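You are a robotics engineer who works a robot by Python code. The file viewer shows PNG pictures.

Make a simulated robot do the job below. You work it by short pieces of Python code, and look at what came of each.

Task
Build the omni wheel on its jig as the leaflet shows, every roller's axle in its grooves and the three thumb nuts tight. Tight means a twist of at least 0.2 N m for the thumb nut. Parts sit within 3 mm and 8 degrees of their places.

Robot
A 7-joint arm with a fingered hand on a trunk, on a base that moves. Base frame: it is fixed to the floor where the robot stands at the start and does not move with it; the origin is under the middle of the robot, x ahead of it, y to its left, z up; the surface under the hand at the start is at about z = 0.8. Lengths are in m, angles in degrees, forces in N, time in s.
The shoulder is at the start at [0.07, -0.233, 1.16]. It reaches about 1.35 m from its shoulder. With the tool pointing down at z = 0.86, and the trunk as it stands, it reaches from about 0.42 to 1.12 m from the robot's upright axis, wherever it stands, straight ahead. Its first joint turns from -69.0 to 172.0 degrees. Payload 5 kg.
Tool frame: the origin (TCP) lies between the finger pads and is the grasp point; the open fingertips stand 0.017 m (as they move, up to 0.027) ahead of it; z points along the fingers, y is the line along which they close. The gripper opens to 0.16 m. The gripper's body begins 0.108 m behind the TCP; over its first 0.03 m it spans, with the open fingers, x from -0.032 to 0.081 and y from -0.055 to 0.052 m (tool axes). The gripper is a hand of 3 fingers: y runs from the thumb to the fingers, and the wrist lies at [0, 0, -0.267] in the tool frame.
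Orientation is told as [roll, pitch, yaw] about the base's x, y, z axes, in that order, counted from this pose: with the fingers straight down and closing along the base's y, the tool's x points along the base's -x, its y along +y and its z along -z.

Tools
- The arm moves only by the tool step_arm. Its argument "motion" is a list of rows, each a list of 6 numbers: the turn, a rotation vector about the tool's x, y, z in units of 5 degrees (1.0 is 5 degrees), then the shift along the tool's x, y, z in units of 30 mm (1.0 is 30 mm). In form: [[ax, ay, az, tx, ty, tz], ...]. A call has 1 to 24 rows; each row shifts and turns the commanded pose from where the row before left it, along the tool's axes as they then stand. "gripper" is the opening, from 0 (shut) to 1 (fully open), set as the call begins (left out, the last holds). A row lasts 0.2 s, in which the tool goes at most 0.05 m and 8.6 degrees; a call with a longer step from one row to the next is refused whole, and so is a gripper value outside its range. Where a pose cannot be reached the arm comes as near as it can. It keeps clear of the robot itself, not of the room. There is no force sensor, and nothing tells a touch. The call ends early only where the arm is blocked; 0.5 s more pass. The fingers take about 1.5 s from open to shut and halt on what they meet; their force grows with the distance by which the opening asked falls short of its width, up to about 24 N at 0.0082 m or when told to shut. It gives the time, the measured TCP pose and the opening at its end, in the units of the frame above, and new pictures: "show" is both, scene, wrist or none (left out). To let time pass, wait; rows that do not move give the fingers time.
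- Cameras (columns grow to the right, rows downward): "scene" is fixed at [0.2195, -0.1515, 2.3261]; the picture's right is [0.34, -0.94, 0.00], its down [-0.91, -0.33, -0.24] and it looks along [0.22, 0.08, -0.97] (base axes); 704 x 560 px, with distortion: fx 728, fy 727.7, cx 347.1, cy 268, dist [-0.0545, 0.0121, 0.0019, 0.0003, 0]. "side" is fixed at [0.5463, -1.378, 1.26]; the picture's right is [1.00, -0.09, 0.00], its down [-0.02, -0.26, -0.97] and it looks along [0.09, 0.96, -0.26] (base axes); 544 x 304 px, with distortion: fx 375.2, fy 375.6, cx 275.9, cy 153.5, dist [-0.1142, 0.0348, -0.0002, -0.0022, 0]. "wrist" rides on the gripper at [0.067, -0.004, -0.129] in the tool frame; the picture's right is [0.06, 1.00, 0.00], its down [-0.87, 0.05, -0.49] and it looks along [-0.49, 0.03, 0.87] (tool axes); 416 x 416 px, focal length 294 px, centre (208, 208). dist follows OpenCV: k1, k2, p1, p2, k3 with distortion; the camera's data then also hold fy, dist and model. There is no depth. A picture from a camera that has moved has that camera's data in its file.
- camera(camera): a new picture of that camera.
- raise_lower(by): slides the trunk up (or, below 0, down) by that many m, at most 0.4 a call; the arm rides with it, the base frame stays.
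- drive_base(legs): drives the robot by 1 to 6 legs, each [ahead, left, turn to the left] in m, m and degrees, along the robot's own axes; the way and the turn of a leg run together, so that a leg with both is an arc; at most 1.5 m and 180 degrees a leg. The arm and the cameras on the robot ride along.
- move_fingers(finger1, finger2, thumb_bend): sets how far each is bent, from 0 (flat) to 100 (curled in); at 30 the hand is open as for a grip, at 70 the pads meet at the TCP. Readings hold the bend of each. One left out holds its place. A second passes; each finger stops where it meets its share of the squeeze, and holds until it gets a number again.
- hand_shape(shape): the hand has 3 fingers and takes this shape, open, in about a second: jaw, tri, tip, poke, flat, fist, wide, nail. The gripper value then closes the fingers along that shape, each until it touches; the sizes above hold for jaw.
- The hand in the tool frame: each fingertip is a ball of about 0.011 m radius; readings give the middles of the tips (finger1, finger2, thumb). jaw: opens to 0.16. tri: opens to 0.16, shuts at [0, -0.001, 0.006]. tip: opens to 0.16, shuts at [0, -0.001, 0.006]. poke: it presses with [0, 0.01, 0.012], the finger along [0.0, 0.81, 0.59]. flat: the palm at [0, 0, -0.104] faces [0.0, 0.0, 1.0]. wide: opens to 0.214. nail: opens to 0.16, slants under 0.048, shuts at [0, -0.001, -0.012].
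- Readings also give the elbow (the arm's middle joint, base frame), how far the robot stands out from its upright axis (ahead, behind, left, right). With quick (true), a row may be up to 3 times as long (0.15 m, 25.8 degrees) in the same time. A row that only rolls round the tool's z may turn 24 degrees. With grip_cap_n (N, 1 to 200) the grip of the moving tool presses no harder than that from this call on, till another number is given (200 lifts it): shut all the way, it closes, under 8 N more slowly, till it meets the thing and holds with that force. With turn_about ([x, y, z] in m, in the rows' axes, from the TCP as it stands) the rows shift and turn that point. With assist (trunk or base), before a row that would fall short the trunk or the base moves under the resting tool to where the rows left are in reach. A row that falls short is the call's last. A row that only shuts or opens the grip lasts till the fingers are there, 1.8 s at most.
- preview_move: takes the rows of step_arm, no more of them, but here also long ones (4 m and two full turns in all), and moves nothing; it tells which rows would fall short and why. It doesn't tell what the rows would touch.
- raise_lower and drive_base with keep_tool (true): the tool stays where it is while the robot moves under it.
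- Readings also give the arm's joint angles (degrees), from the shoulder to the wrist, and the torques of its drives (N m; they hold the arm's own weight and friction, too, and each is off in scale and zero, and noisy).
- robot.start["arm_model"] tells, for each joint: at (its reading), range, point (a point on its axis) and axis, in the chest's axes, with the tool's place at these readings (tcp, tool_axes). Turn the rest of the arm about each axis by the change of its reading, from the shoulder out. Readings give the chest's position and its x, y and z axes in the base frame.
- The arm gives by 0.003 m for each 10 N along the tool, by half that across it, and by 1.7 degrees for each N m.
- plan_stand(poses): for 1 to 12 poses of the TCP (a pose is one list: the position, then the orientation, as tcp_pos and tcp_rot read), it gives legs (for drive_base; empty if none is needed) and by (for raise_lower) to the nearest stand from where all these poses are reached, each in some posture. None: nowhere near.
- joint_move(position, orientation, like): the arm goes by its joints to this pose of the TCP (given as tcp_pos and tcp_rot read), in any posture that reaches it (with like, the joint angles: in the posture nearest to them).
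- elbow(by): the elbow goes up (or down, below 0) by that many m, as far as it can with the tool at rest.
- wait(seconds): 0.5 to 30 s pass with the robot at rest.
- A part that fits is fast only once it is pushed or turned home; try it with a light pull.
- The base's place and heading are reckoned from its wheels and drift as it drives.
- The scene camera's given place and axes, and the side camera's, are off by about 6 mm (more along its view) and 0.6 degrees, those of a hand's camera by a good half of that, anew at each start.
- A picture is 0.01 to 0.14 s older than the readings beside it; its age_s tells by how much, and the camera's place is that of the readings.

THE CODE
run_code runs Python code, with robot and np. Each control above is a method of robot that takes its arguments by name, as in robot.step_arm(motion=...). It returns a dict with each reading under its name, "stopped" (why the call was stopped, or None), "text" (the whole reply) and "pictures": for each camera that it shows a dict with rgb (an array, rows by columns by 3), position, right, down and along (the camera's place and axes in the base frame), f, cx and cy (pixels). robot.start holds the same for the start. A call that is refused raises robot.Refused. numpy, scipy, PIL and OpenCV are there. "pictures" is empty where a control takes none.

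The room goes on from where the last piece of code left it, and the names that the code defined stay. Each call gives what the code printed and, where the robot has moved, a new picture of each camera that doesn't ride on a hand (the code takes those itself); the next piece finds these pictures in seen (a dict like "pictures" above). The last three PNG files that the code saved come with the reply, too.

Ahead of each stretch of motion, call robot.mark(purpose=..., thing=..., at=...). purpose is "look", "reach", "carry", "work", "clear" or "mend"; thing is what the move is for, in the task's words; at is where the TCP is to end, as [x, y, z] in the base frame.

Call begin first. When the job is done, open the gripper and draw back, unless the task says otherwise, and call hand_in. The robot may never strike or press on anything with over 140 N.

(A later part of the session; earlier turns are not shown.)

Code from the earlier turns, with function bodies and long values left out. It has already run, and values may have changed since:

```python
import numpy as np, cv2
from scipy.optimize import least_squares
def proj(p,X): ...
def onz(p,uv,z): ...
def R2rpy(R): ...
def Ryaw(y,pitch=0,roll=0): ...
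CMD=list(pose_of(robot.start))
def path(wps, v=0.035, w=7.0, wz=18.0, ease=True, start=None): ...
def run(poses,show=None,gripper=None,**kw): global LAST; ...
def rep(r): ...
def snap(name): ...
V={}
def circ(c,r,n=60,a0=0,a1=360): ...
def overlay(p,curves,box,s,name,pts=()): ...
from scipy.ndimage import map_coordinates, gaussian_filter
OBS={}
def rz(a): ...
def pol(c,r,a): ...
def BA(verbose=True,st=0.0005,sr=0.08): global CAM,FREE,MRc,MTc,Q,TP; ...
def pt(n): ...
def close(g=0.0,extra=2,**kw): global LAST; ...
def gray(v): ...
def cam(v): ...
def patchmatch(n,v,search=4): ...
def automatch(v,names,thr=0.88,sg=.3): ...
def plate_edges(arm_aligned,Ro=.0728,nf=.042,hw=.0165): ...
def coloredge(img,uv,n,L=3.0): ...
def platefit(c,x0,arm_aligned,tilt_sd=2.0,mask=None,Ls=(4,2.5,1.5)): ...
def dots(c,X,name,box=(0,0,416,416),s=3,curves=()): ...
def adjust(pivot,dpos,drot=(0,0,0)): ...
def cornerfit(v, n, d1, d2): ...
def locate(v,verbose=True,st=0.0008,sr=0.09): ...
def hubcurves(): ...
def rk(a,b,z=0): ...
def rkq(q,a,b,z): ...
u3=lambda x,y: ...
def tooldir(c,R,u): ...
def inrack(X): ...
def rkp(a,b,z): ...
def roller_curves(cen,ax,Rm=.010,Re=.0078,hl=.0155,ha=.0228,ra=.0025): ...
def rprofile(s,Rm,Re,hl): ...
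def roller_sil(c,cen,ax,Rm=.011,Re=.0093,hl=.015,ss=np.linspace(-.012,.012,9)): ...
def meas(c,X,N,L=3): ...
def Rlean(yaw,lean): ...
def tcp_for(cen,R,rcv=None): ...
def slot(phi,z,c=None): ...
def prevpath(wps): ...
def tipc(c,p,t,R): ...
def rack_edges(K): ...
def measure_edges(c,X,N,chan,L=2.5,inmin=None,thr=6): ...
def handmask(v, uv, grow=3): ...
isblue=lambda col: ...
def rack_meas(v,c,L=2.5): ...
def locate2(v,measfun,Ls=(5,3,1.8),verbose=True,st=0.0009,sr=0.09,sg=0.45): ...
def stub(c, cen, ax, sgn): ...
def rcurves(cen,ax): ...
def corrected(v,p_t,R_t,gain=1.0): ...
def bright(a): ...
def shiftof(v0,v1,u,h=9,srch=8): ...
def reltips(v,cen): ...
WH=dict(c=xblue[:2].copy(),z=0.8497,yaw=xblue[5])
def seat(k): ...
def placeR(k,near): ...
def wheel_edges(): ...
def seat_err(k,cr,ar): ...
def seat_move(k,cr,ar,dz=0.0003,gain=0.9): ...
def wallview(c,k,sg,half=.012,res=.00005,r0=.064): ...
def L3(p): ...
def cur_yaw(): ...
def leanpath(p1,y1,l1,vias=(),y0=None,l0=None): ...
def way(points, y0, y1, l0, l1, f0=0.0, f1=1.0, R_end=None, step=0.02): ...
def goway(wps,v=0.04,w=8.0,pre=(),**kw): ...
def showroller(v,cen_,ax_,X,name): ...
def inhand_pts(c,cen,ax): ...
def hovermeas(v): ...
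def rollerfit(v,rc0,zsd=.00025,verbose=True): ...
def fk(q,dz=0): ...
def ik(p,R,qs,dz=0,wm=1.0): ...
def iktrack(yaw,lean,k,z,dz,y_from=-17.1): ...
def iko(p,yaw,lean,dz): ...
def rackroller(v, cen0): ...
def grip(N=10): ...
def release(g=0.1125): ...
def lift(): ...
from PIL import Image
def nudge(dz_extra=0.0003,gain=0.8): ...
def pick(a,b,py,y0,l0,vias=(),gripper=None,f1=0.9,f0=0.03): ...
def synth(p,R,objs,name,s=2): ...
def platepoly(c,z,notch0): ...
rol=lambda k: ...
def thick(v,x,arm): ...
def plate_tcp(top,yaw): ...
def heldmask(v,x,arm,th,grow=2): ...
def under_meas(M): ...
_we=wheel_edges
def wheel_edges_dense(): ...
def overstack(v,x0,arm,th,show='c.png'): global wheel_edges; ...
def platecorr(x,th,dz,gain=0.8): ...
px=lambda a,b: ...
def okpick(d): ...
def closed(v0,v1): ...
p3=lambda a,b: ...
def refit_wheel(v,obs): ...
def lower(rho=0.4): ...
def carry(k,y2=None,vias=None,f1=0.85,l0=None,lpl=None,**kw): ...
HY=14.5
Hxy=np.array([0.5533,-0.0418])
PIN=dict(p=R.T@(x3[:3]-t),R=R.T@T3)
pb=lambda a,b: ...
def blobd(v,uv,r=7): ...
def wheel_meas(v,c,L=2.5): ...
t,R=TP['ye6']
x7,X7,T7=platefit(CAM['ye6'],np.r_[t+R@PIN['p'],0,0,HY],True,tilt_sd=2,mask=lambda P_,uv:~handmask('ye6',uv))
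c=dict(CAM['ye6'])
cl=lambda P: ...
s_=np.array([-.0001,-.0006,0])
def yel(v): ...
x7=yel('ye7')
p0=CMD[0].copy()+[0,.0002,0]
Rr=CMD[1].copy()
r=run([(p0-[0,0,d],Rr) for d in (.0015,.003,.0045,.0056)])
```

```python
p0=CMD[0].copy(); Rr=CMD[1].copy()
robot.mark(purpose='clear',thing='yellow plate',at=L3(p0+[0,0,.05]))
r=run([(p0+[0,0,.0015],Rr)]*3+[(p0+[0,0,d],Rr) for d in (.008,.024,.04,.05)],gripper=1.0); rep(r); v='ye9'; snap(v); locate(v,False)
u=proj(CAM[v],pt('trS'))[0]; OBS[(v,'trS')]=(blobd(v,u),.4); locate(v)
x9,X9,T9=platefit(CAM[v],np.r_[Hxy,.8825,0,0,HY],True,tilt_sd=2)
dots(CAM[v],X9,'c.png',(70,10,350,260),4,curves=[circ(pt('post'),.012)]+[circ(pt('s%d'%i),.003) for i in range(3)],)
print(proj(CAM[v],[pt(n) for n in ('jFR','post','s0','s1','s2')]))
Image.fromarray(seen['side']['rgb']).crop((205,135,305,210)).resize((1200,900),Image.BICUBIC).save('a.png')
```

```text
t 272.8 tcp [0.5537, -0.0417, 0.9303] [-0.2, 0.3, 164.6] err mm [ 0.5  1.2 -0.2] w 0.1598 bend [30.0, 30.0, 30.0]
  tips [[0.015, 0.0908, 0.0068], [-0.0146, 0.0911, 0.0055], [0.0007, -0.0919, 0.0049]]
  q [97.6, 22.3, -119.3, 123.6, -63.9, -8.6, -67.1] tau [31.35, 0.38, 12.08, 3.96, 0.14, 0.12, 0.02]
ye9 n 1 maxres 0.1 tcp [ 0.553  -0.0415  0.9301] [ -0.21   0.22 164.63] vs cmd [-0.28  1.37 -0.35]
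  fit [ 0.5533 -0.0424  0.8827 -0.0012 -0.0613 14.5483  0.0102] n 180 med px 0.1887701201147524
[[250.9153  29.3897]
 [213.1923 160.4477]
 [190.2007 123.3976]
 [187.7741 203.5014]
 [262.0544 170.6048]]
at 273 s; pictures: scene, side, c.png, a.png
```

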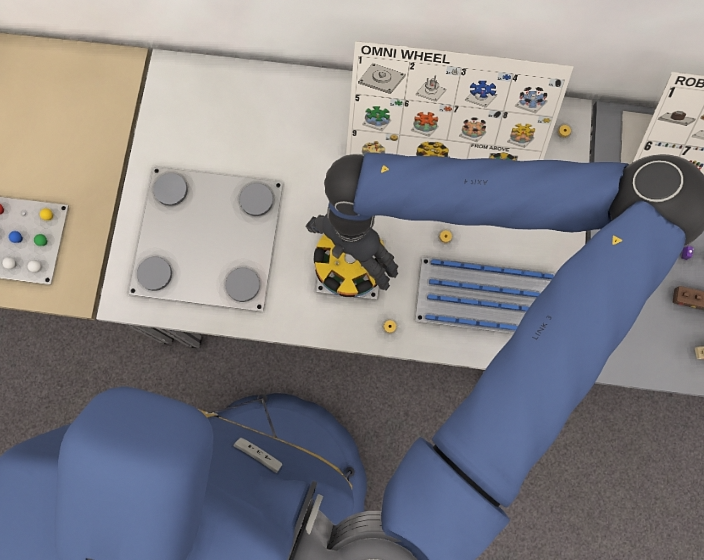

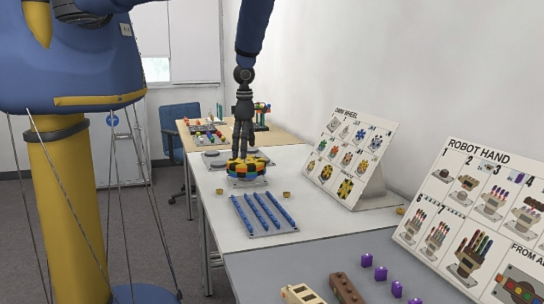

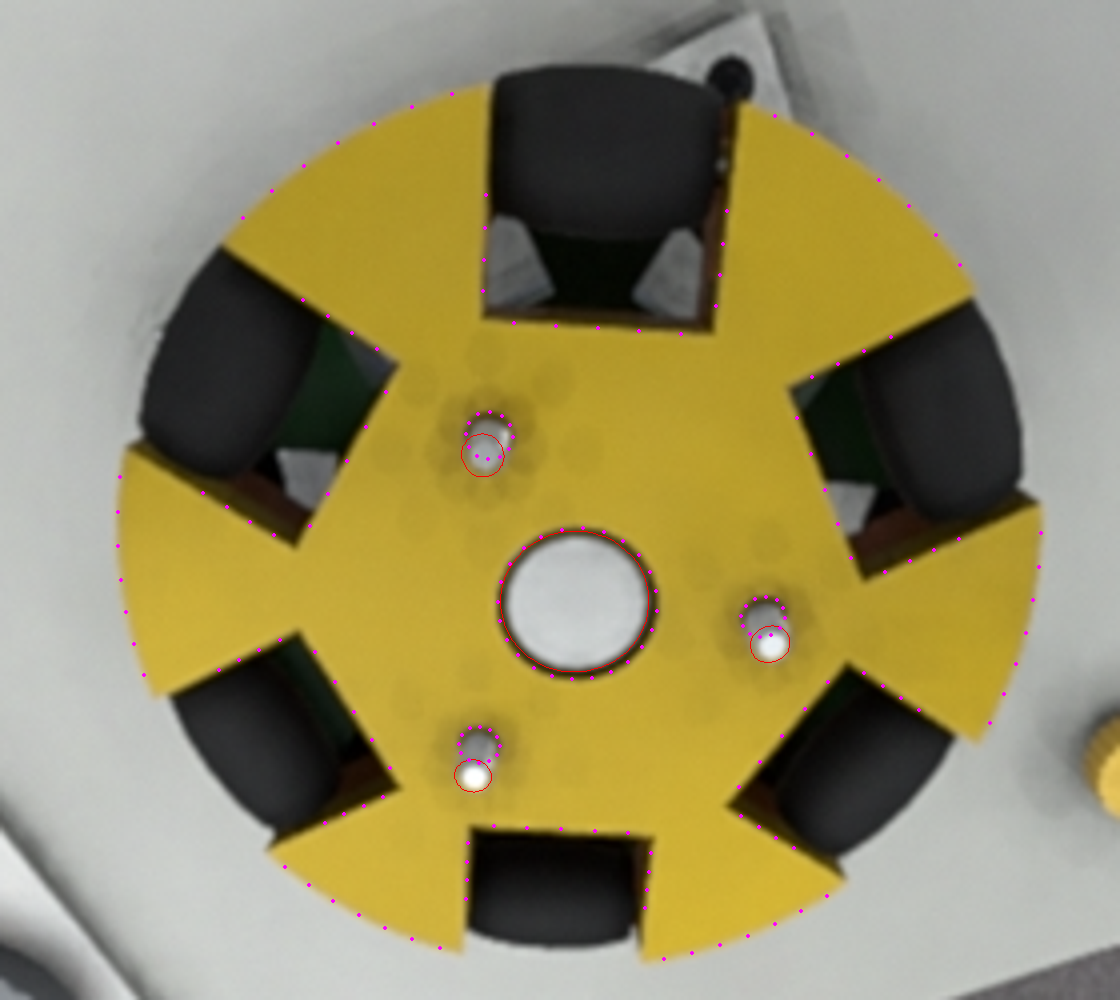

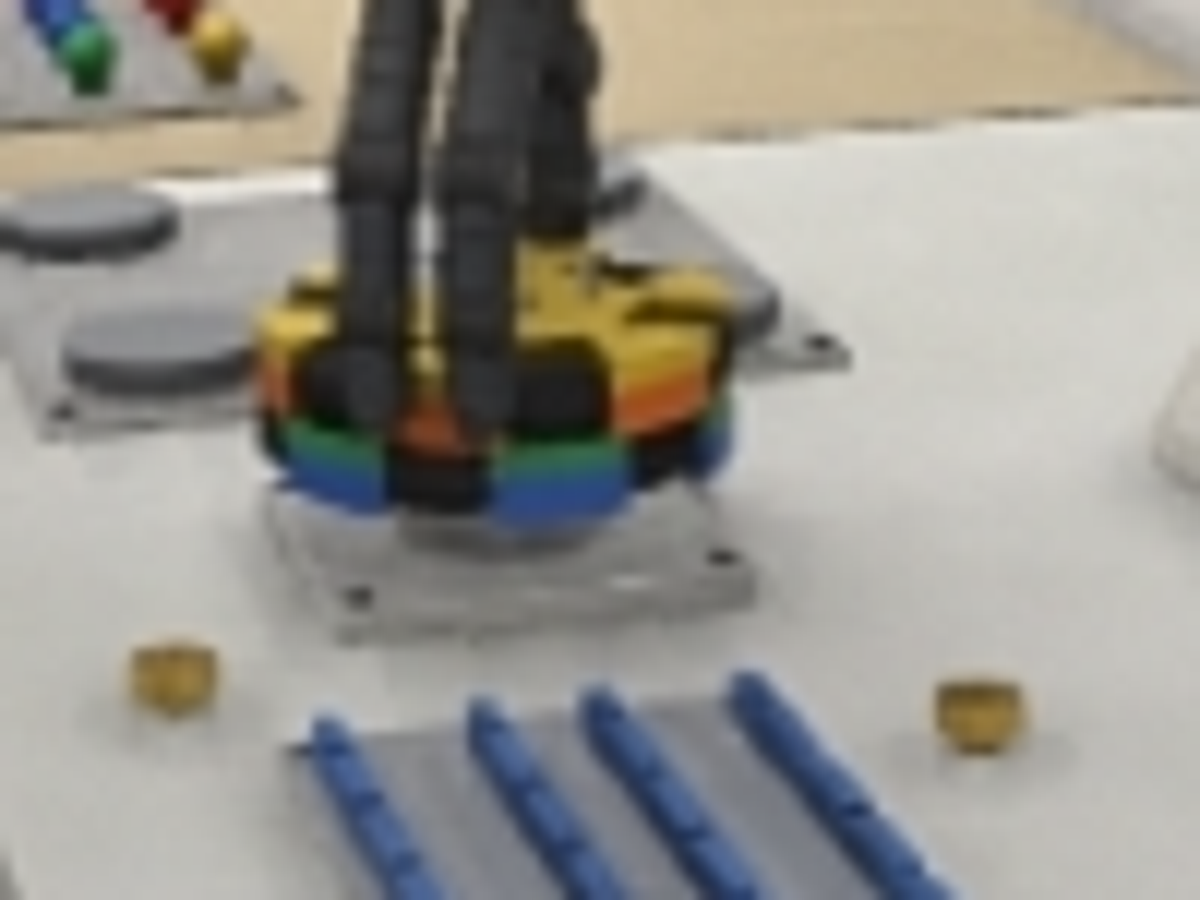

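```python
WHO=dict(WH); WH.update(c=x9[:2].copy(),z=x9[2],yaw=x9[5]+30,col='yellow')
NB=np.array([.457,-.165,.8136]); NA=pt('nutA')
def nutcrop(v,X,r=28,s=8,cur=()):
    c=dict(CAM[v]); c['rgb']=bright(c['rgb']); u=proj(c,X)[0]; b=(int(u[0]-r),int(u[1]-r),int(u[0]+r),int(u[1]+r)); return np.array(overlay(c,cur,b,s,None))
# hole centres
obs=[]
for v in ('gr4','gr5','gr6','gr7','gr8','r5d','r7d','r6d'):
    u=proj(CAM[v],NB)[0]
    if 10<u[0]<405 and 10<u[1]<405:
        w_=blobd(v,u,4); obs.append((v,w_)); print(v,u.round(1),w_.round(1))
s=least_squares(lambda X:np.concatenate([proj(CAM[v],X)[0]-u for v,u in obs]),NB,x_scale=.001,loss='soft_l1'); NB=s.x; print(NB,s.fun.round(1))
ims=[nutcrop(v,NB,cur=[circ(NB,.013),circ(NB-[0,0,.010],.013),circ(np.r_[NB[:2],.800],.007)]) for v in ('gr7','gr6','r5d','r6d')]
Image.fromarray(np.hstack(ims)).save('b.png')
```

```text
gr4 [301.5 263.5] [301.1 263. ]
gr5 [304.1 268. ] [303.6 267.3]
gr6 [306.  273.2] [305.3 272.2]
gr7 [319.  303.3] [318.8 302.2]
gr8 [298.6 253.8] [298.3 253.1]
r5d [260.3 288.4] [261.1 287.5]
r7d [181.  286.1] [182.2 285.8]
r6d [113.5 284.7] [116.9 284.3]
[ 0.4587 -0.1634  0.8149] [-0.  -0.3  0.1 -0.1  0.4  0.3 -0.1  0.5 -0.1 -0.1  0.3  0.1  0.4 -0.7 -0.5 -0.3]
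at 273 s; pictures: b.png
```

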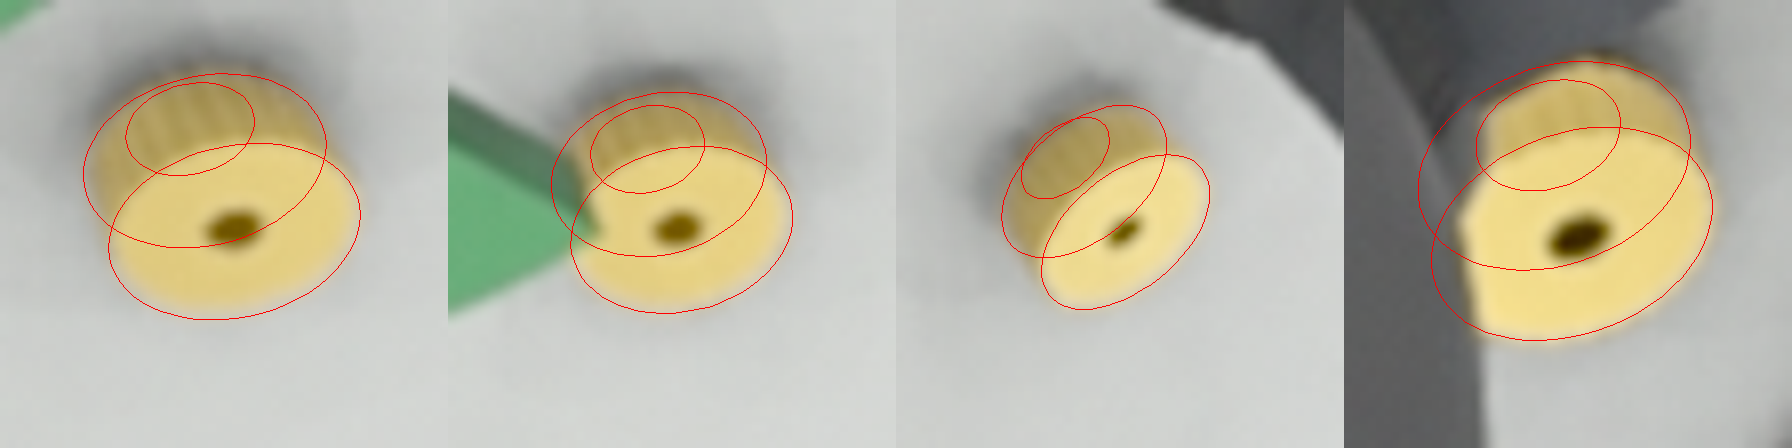

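```python
NY=np.array([0,.0023,0])   # the nut's axis in the tool frame
def nutrim(v,X0,zsd=.0003,verbose=True,show=None):
    c=CAM[v]; a=V[v]['rgb'].astype(float); ch=(a[:,:,0]+a[:,:,1])/2-a[:,:,2]; x=np.r_[X0,0.013]
    u=blobd(v,proj(c,X0)[0],max(4,int(.0042*294/np.linalg.norm(X0-c['position']))))
    x[:3]=np.ravel(onz(c,np.array([u]),X0[2])); d=c['position']-x[:3]; az=np.degrees(np.arctan2(d[1],d[0]))
    angs=az+np.linspace(85,275,39); N=np.array([pol([0,0,0],1,a_) for a_ in angs])
    for L in (2.5,1.8):
        P=x[:3]+N*x[3]; e,n,ok=measure_edges(c,P,N,ch,L,lambda col:(col[:,0]+col[:,1])/2-col[:,2]>45)
        q=(e+2.5*n).T[::-1]; ok&=map_coordinates(a.max(2),q,order=1)>110
        s=least_squares(lambda x:np.r_[(proj(c,x[:3])[0]-u)/.25,((proj(c,x[:3]+N*x[3])-e)*n).sum(1)[ok]/.7,(x[2]-X0[2])/zsd,(x[3]-.013)/.0003],x,x_scale=.001,loss='soft_l1'); x=s.x
    if verbose: print('  nut',x,'n',ok.sum(),'hole res',(s.fun[:2]*.25).round(2))
    if show:
        cc=dict(c); cc['rgb']=bright(c['rgb']); b=(int(u[0]-70),int(u[1]-60),int(u[0]+70),int(u[1]+60)); overlay(cc,[circ(x[:3],.013),circ(x[:3],.003),circ(x[:3]-[0,0,.010],.013)],b,7,show)
    return x[:3]
NUT=dict(name='nB',yaw=235.,top=NB.copy())
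Rn=Ryaw(235); pn=np.r_[NB[:2],.8195]-Rn@NY
robot.mark(purpose='reach',thing='thumb nut',at=L3(pn))
w=way([(0.525,-0.08,0.94),pn+[0.008,0.01,.085],pn+[0,0,.032]],164.6,235,0,0,0.05,0.9)
pw=path(w,v=0.04,w=8.0)+[(pn+[0,0,.026],Rn),(pn+[0,0,.023],Rn)]; s=prevpath(pw); print(len(pw),s)
if s.startswith('every'):
    r=run(pw,gripper=0.225); rep(r); snap('nBa'); locate('nBa')
    Xn=nutrim('nBa',NB,show='c.png'); Image.fromarray(bright(V['nBa']['rgb'])).resize((832,832),Image.BICUBIC).save('b.png')
```

```text
13 every row is in reach
t 275.8 tcp [0.4576, -0.1615, 0.8422] [0.2, 0.0, -125.1] err mm [ 0.7  0.6 -0.3] w 0.0362 bend [61.0, 61.0, 61.0]
  tips [[0.0154, 0.0281, 0.0058], [-0.0149, 0.0287, 0.0058], [0.0004, -0.0312, 0.0048]]
  q [89.0, 33.7, -128.1, 131.1, -59.7, -25.4, -144.0] tau [27.53, -0.09, 9.77, 8.28, 0.21, -0.07, -0.03]
nBa n 0 maxres 0.0 tcp [ 0.4566 -0.1611  0.8428] [   0.21    0.04 -125.1 ] vs cmd [-0.28  0.94  0.31]
  nut [ 0.458  -0.1637  0.8149  0.0126] n 24 hole res [ 0.04 -0.08]
at 276 s; pictures: scene, side, c.png, b.png
```

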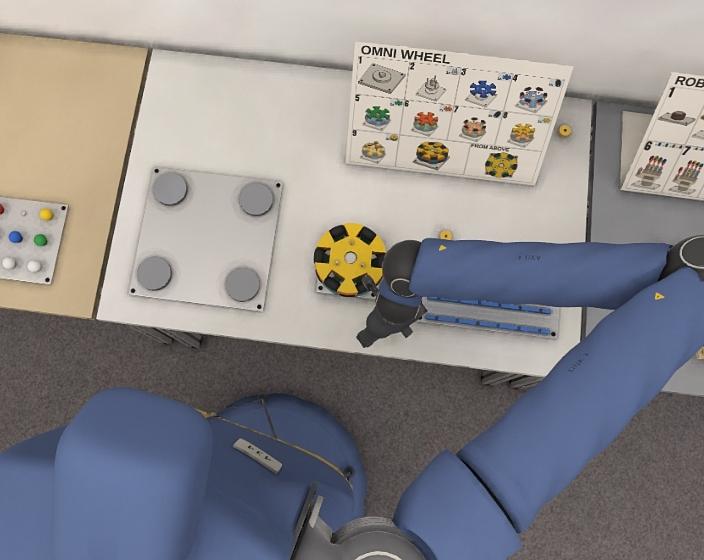

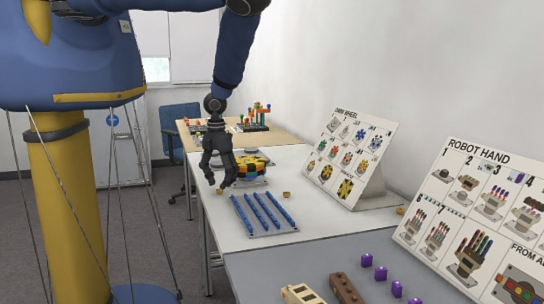

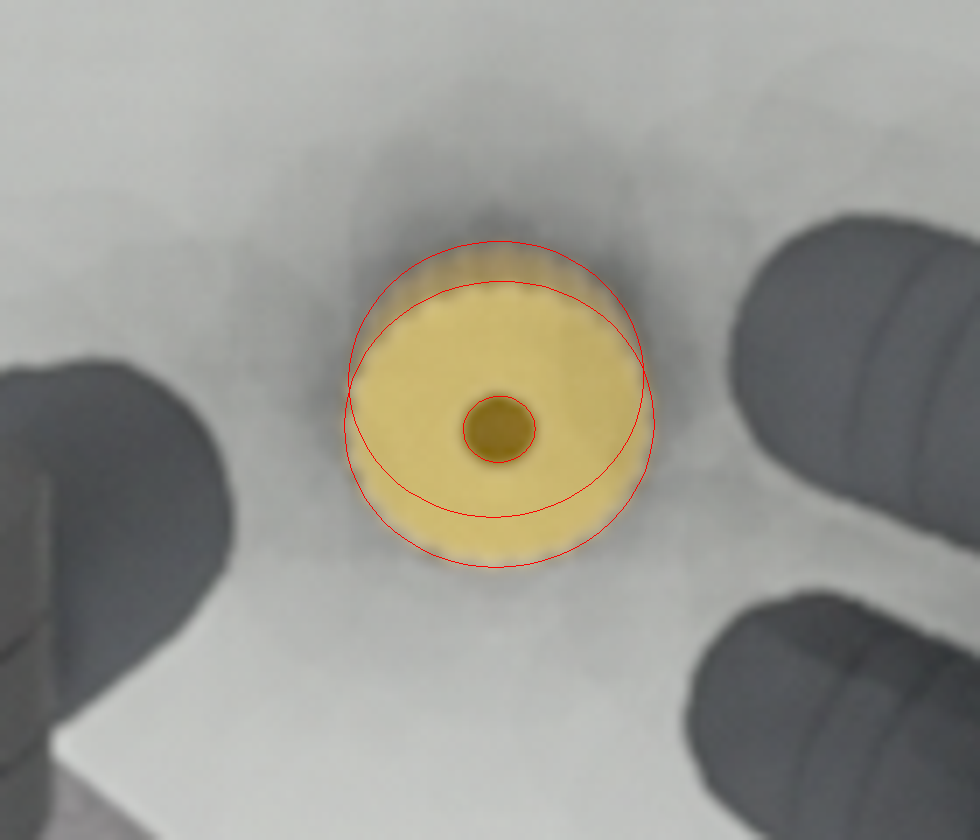

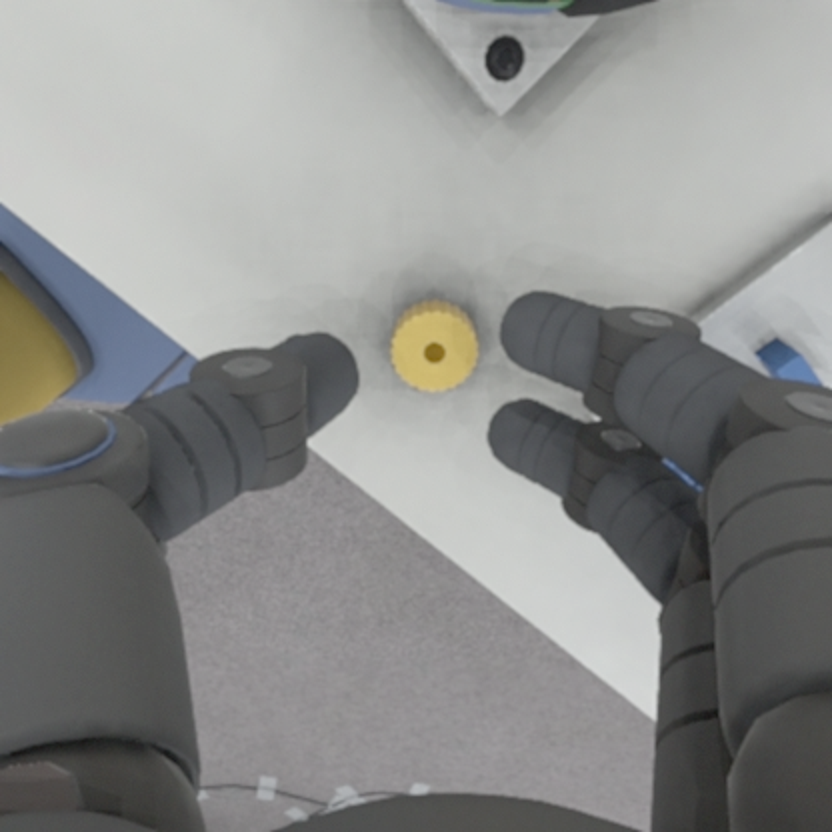

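```python
def nutgrab(n,Xn,Rn,z=.8190,N=12):
    t,R=TP[n+'a']; pn=np.r_[Xn[:2],z]-Rn@NY; q,Rq=corrected(n+'a',pn,Rn,0.6); q[2]=z-.0004
    r=run([(q+[0,0,d],Rq) for d in (.015,.007,.002,0)]); rep(r); snap(n+'b'); locate(n+'b',False)
    X=nutrim(n+'b',Xn); t,R=TP[n+'b']; e=R.T@(X-t)*1000; print('  nut top in tool',e.round(2))
    if abs(e[0])>2 or abs(e[1]-2.3)>2.5 or e[2]>6.2: return False
    r=close(grip_cap_n=N,extra=2); rep(r); snap(n+'c'); locate(n+'c',False)
    X=nutrim(n+'c',Xn,show='c.png'); t,R=TP[n+'c']; NUT['in']=R.T@(X-t); print('  nut top in tool',(NUT['in']*1000).round(2)); return True
ok=nutgrab('nB',Xn,Rn)
```

```text
t 277.0 tcp [0.4556, -0.1619, 0.8187] [0.1, -0.1, -125.0] err mm [-0.7  1.   0.1] w 0.0358 bend [61.0, 61.0, 61.0]
  tips [[0.0154, 0.0281, 0.0058], [-0.0149, 0.0287, 0.0058], [0.0004, -0.0312, 0.0048]]
  q [84.9, 35.0, -125.4, 129.3, -61.3, -27.0, -146.1] tau [26.32, 0.41, 9.25, 7.78, 0.45, -0.06, -0.04]
  nut [ 0.4581 -0.1634  0.8149  0.0126] n 18 hole res [ 0.09 -0.06]
  nut top in tool [-0.05  2.95  4.35]
t 278.7 tcp [0.456, -0.1618, 0.8183] [0.2, 0.1, -125.1] err mm [-0.3  1.1 -0.3] w 0.0144 bend [67.0, 67.0, 66.0]
  tips [[0.0151, 0.016, 0.0058], [-0.0148, 0.0162, 0.0059], [0.0, -0.0186, 0.0043]]
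  q [84.9, 35.0, -125.4, 129.3, -61.3, -27.1, -146.1] tau [25.96, 0.77, 8.2, 8.27, 0.13, 0.05, -0.05]
  nut [ 0.4585 -0.164   0.8149  0.0128] n 2 hole res [ 0.01 -0.06]
  nut top in tool [-0.66  3.3   3.98]
at 279 s; pictures: scene, side, c.png
```

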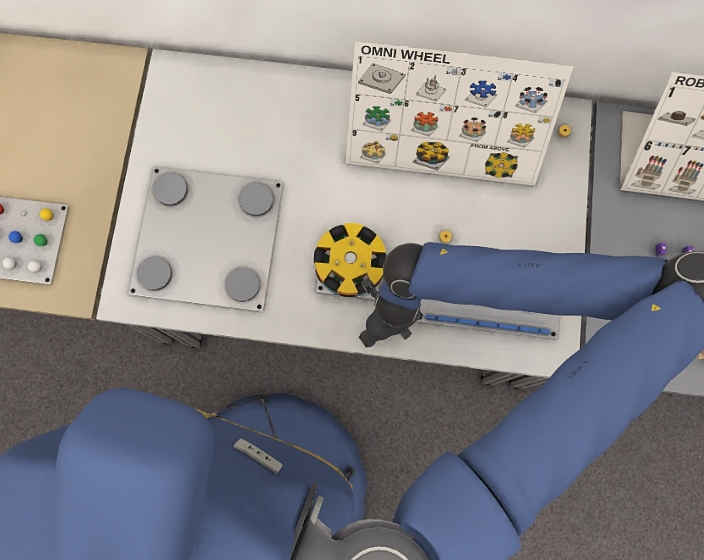

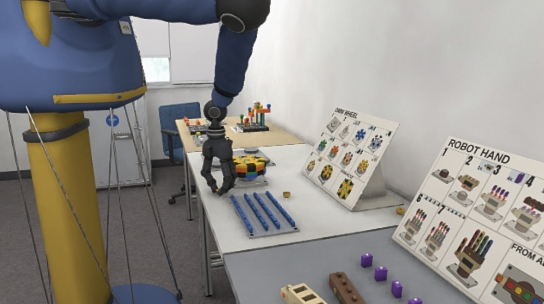

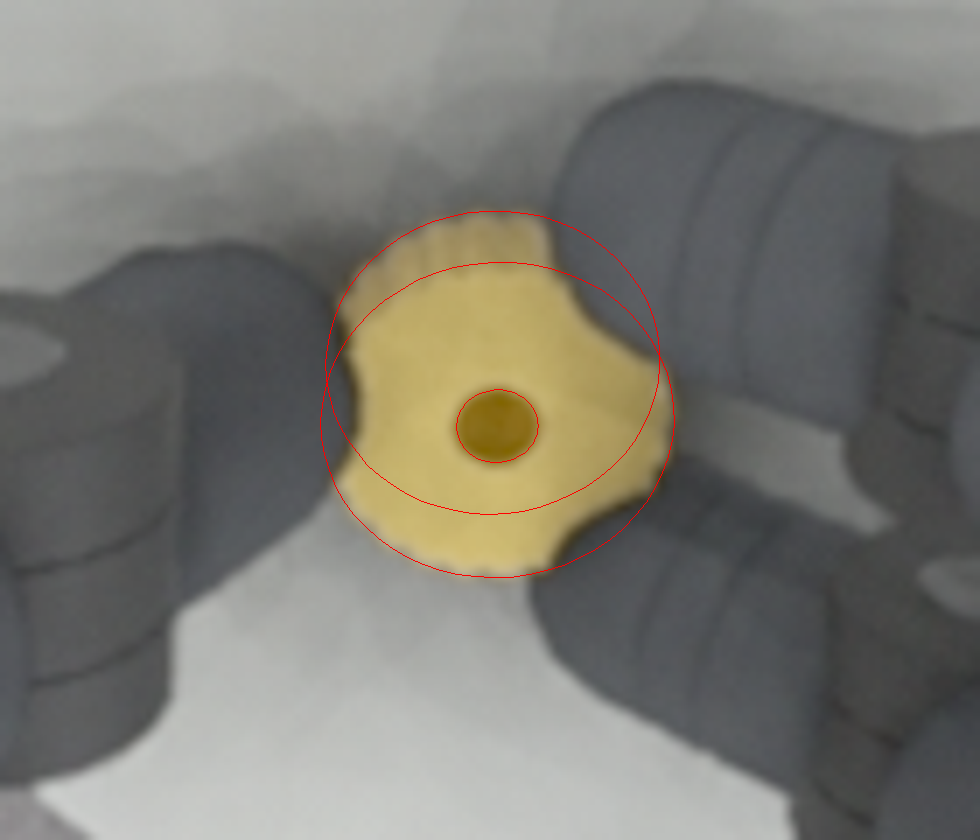

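```python
def stud(i): return pol([*Hxy,.8937],.03,HY+120*i)
def ymeas(X0):
    def f(v,c,L=2.5):
        X,e,n,ok=wheel_meas(v,c,L); u=proj(c,X0)[0]; return X,e,n,ok&(np.linalg.norm(e-u,axis=1)>42)
    return f
def wheel_edges():
    if WH['col']!='yellow': return _we()
    P_=[];N=[]
    for k in range(6):
        Rk=rz(60*k)
        for y in np.linspace(-.013,.013,7): P_.append(Rk@[.042,y,0]); N.append(Rk@[1,0,0])
        for x in np.linspace(.045,.067,6):
            for sg in (1,-1): P_.append(Rk@[x,sg*.0165,0]); N.append(Rk@[0,-sg,0])
        for a in np.linspace(16,44,9): d=Rk@pol([0,0,0],1,a); P_.append(d*.0728); N.append(d)
    for a in np.arange(0,360,15): d=pol([0,0,0],1,a); P_.append(d*.0128); N.append(-d)
    Rw=rz(WH['yaw']); return np.array(P_)@Rw.T+[*WH['c'],WH['z']],np.array(N)@Rw.T
c,X=locate2('ye9',wheel_meas)
def nutmeas(v,i,show='c.png',zin=None):
    snap(v); locate(v,False); t,R=TP[v]; c,X=locate2(v,ymeas(t+R@NUT['in'])); t,R=TP[v]
    Xn=nutrim(v,t+R@NUT['in'],verbose=False); e=(Xn-stud(i))*1000; print('  nut top rel stud tip',e.round(2),'in tool',(R.T@(Xn-t)*1000).round(2),'tilt',R2rpy(R)[:2].round(2))
    cc=dict(c); cc['rgb']=bright(c['rgb']); dots(cc,X,show,(60,20,380,320),3.4,curves=[circ(Xn,.013),circ(Xn,.003)]+[circ(stud(j),.003) for j in range(3)]); return Xn
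def nutcarry(i,y0,y1,vias,f0=.1,f1=.85):
    R2=Ryaw(y1); hov=stud(i)+[0,0,.0192]-R2@NUT['in']
    robot.mark(purpose='carry',thing='thumb nut',at=L3(hov-[0,0,.007]))
    p0=CMD[0].copy(); pre=[(p0+[0,0,d],CMD[1].copy()) for d in (.003,.011,.022)]
    w=way(list(vias)+[hov+[0,0,.017],hov+[0,0,.009]],y0,y1,0,0,f0,f1); w=[a for j,a in enumerate(w) if not(j<12 and a[0][2]<p0[2]+.023)]
    pw=pre+path(w,v=0.038,w=8.,start=pre[-1])+[(hov+[0,0,.003],R2),(hov,R2)]
    s=prevpath(pw[:24]); print(len(pw),s)
    if not s.startswith('every'): return None
    r=run(pw); rep(r); NUT.update(i=i,yaw=y1); return nutmeas(NUT['name']+'d',i)
Xn=nutcarry(2,235,255,[CMD[0]+[0.004,0.004,.085],(0.51,-0.105,0.94)])
```

```text
ye9 edges 192 med px 0.22 tcp [ 0.553  -0.0414  0.9303] vs cmd [-0.26  1.43 -0.19] sd [0.08 0.09 0.11] rot [ 0.05 -0.25  0.  ]
12 every row is in reach
t 281.7 tcp [0.5423, -0.0684, 0.9163] [0.4, 0.1, -104.9] err mm [ 0.   0.8 -0.6] w 0.0143 bend [67.0, 67.0, 66.0]
  tips [[0.0151, 0.016, 0.0058], [-0.0146, 0.0173, 0.0072], [0.0, -0.0186, 0.0043]]
  q [93.5, 25.8, -118.2, 124.6, -66.1, -12.6, -159.6] tau [30.21, 0.57, 12.01, 5.08, 0.16, -0.17, -0.06]
nBd edges 100 med px 0.15 tcp [ 0.5419 -0.0676  0.9173] vs cmd [-0.38  1.61  0.42] sd [0.09 0.08 0.13] rot [-0.05 -0.37  0.04]
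  nut top rel stud tip [-0.28  1.68 19.64] in tool [-0.57  3.35  3.98] tilt [0.37 0.05]
at 282 s; pictures: scene, side, c.png
```

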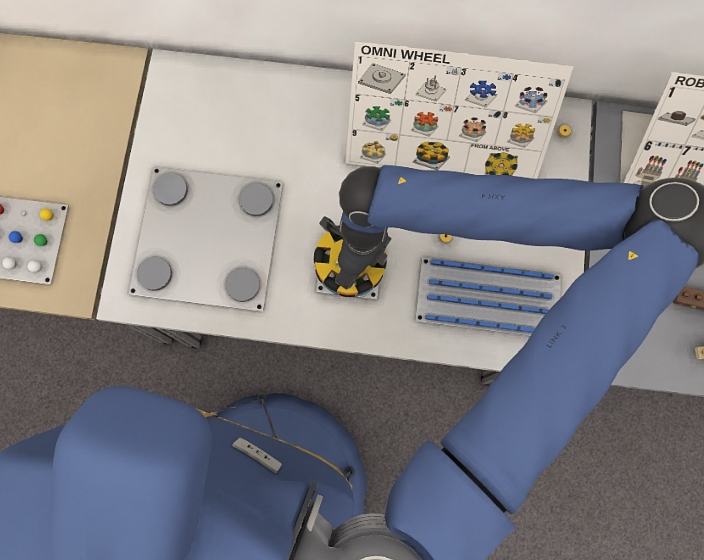

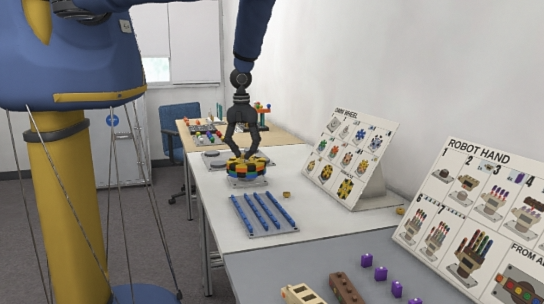

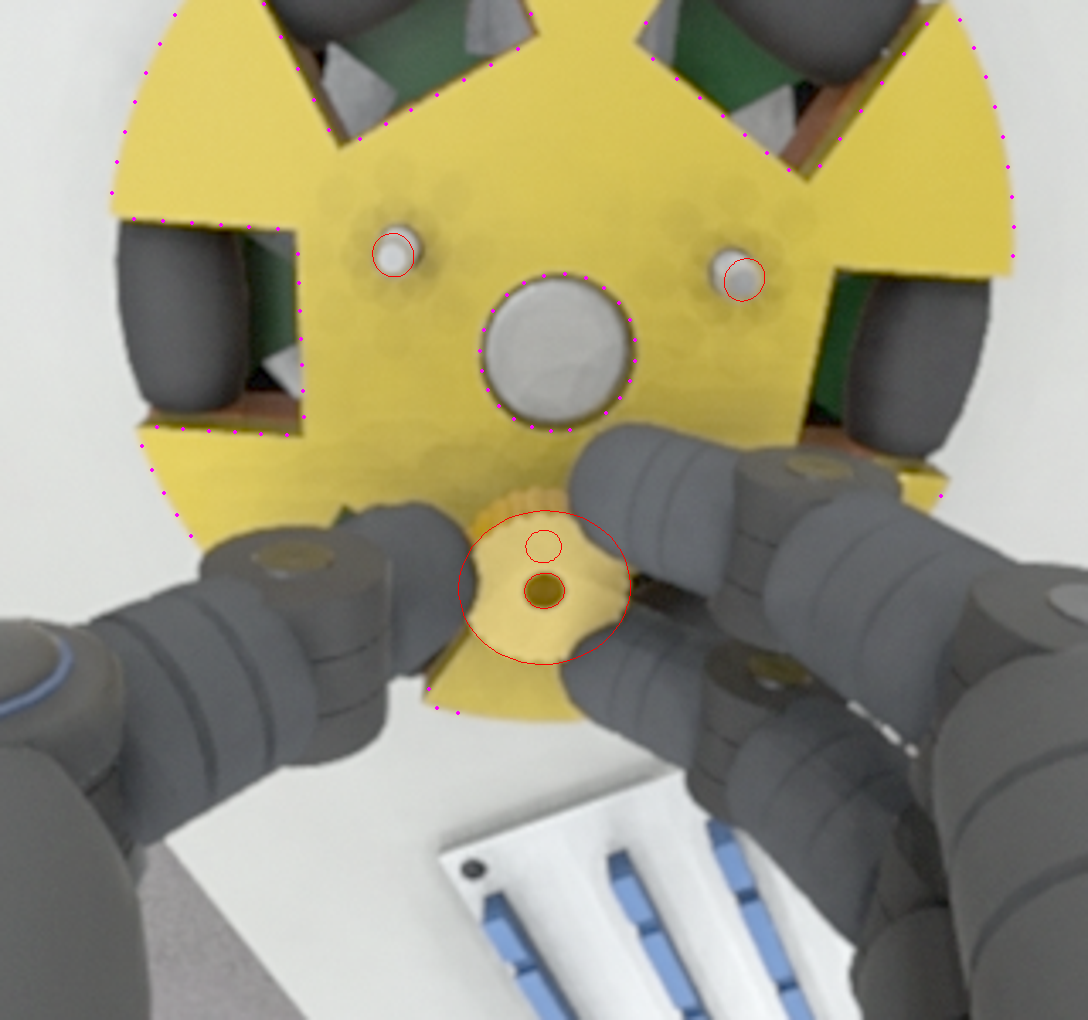

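```python
e=Xn-stud(2); q,Rq=adjust(Xn,(-e[0]*.8,-e[1]*.8,-.0032),(-.25,0,0))
r=run([(q+[0,0,.002],Rq),(q+[0,0,.0005],Rq),(q,Rq)]); rep(r); Xn=nutmeas('nBe',2)
c=dict(CAM['nBe']); 
ims=[]
for j in (0,1):
    u=proj(c,stud(j))[0]; b=(int(u[0]-14),int(u[1]-14),int(u[0]+14),int(u[1]+14)); ims.append(np.array(overlay(c,[circ(stud(j),.002),circ(stud(j)-[0,0,.002],.003),circ(np.r_[stud(j)[:2],.8827],.0035)],b,20,None)))
Image.fromarray(np.hstack(ims)).save('b.png')
```

```text
t 282.6 tcp [0.5423, -0.0685, 0.9123] [0.3, 0.1, -105.1] err mm [-0.2  2.  -1.4] w 0.0126 bend [68.0, 67.0, 67.0]
  tips [[0.0151, 0.016, 0.0058], [-0.0143, 0.0166, 0.0055], [0.0003, -0.0184, 0.0045]]
  q [93.3, 25.9, -118.3, 124.3, -66.0, -12.9, -159.9] tau [31.37, 0.37, 11.79, 5.61, 0.19, -0.06, -0.07]
nBe edges 101 med px 0.19 tcp [ 0.5423 -0.0693  0.9141] vs cmd [-0.18  1.24  0.39] sd [0.09 0.07 0.13] rot [ 0.24 -0.33 -0.01]
  nut top rel stud tip [-0.24  0.27 16.39] in tool [-0.4   2.91  4.  ] tilt [0.32 0.08]
at 283 s; pictures: scene, side, c.png, b.png
```

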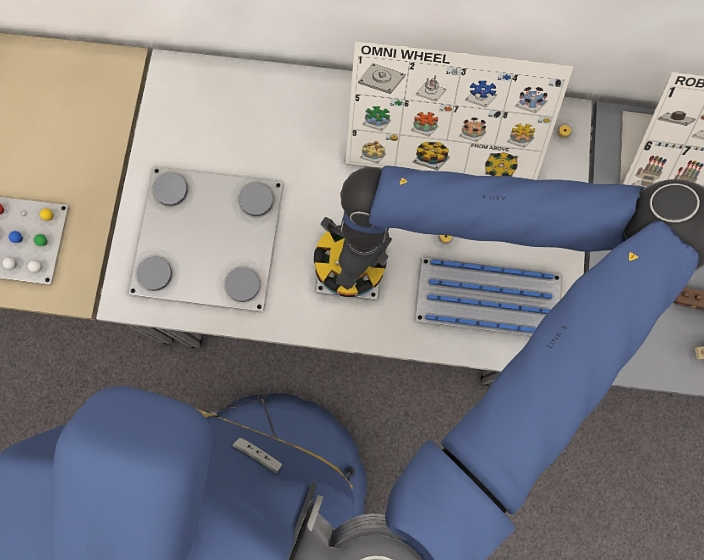

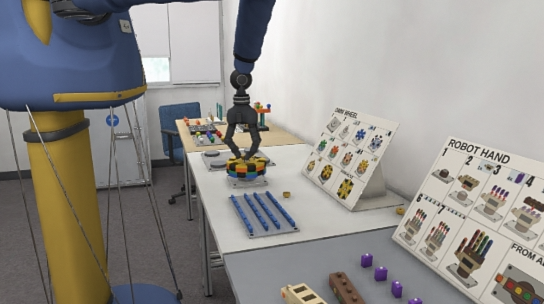

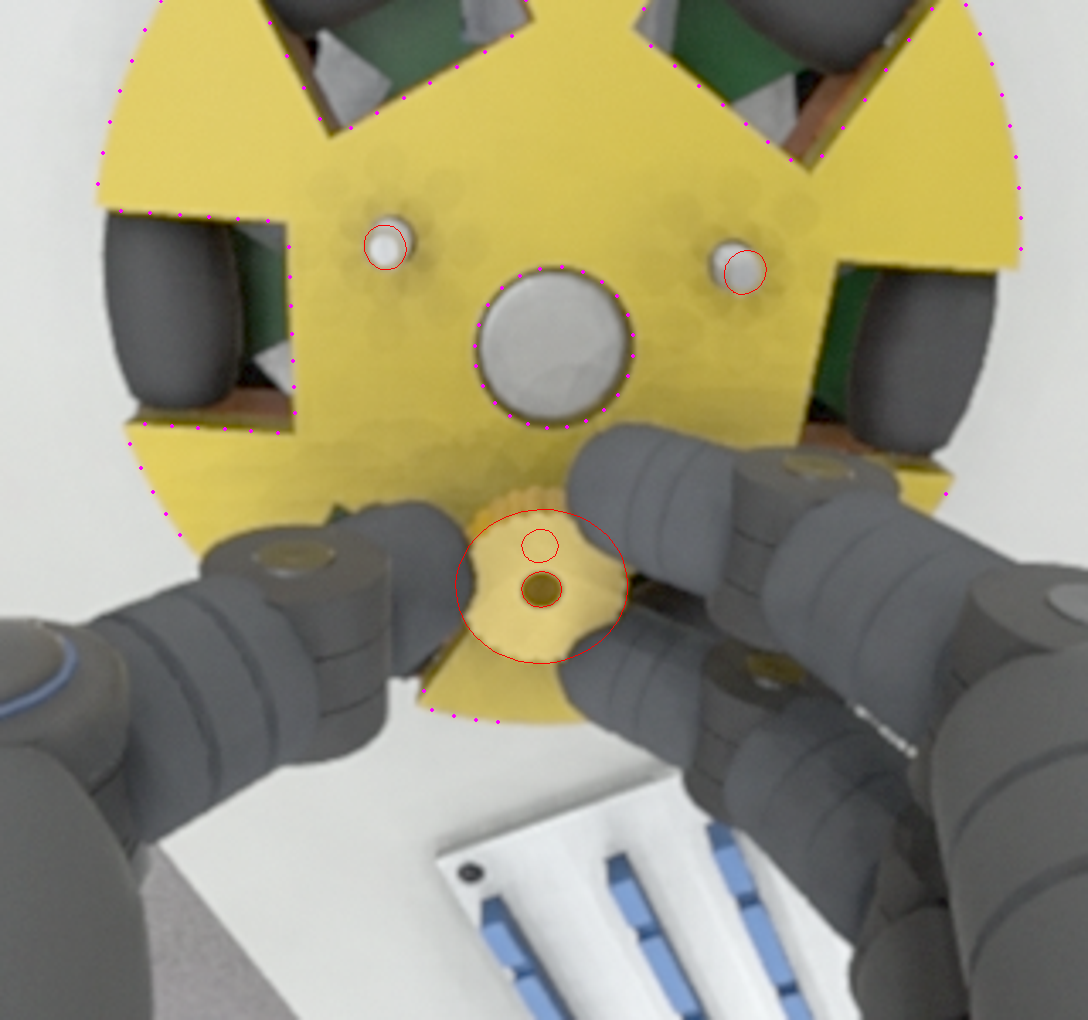

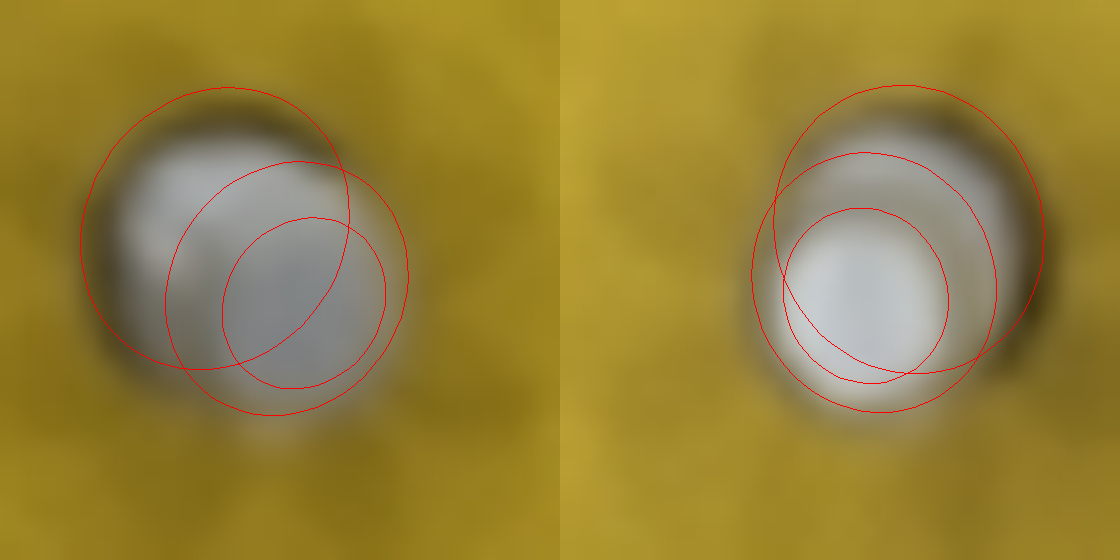

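```python
Hxy=np.array([0.5533,-0.0422])
e=Xn-stud(2); q,Rq=adjust(Xn,(-e[0]*.8,-e[1]*.8,-.0052),(0,0,0))
r=run([(q+[0,0,d],Rq) for d in (.0045,.003,.0015,0)]); rep(r); Xn=nutmeas('nBf',2)
```

```text
t 283.7 tcp [0.5442, -0.0688, 0.9081] [0.3, 0.1, -105.1] err mm [ 1.5  2.3 -0.4] w 0.0125 bend [68.0, 67.0, 67.0]
  tips [[0.0151, 0.016, 0.0058], [-0.0143, 0.0166, 0.0055], [0.0003, -0.0184, 0.0045]]
  q [92.9, 25.9, -118.5, 124.0, -65.8, -13.2, -160.2] tau [31.23, 0.15, 12.51, 4.82, 0.2, -0.13, -0.02]
nBf edges 100 med px 0.16 tcp [ 0.5425 -0.0694  0.9092] vs cmd [-0.19  1.65  0.71] sd [0.08 0.07 0.11] rot [ 0.22 -0.34 -0.02]
  nut top rel stud tip [-0.08  0.56 11.51] in tool [-0.39  2.89  3.99] tilt [0.34 0.06]
at 284 s; pictures: scene, side, c.png
```

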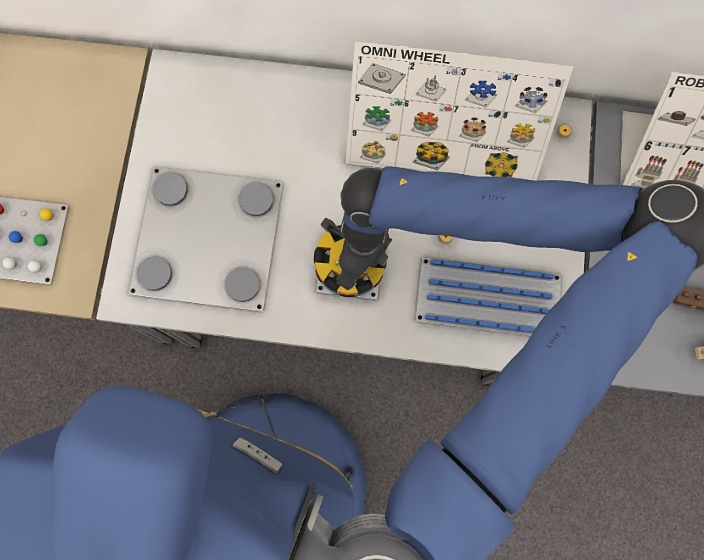

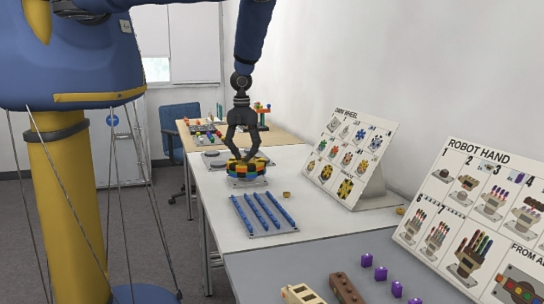

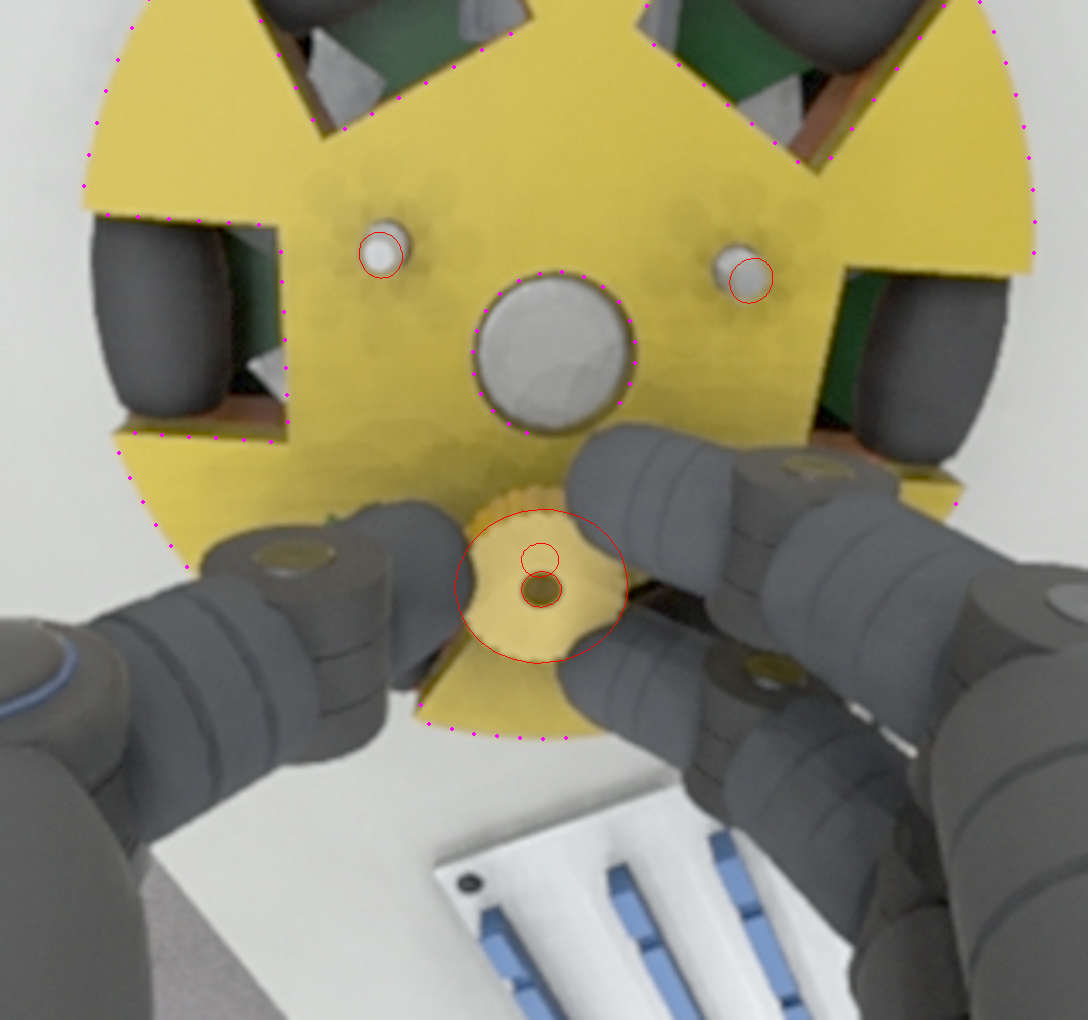

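```python
q=CMD[0]+[0,-.0003,-.0025]; Rq=CMD[1].copy()
r=run([(q+[0,0,d],Rq) for d in (.0013,0)]); rep(r); Xn=nutmeas('nBg',2)
```

```text
t 284.9 tcp [0.5423, -0.0691, 0.9053] [0.3, 0.1, -105.0] err mm [-0.4  2.3 -0.7] w 0.0124 bend [68.0, 67.0, 67.0]
  tips [[0.0149, 0.0151, 0.0058], [-0.0155, 0.016, 0.006], [0.0, -0.0197, 0.0046]]
  q [92.7, 25.9, -118.6, 123.8, -65.7, -13.3, -160.5] tau [30.28, 0.0, 11.93, 4.25, -0.03, -0.38, -0.06]
nBg edges 98 med px 0.19 tcp [ 0.5426 -0.0697  0.9065] vs cmd [-0.06  1.7   0.52] sd [0.08 0.07 0.11] rot [ 0.21 -0.34 -0.03]
  nut top rel stud tip [-0.26  0.42  8.82] in tool [-0.36  2.56  3.99] tilt [0.34 0.05]
at 285 s; pictures: scene, side, c.png
```

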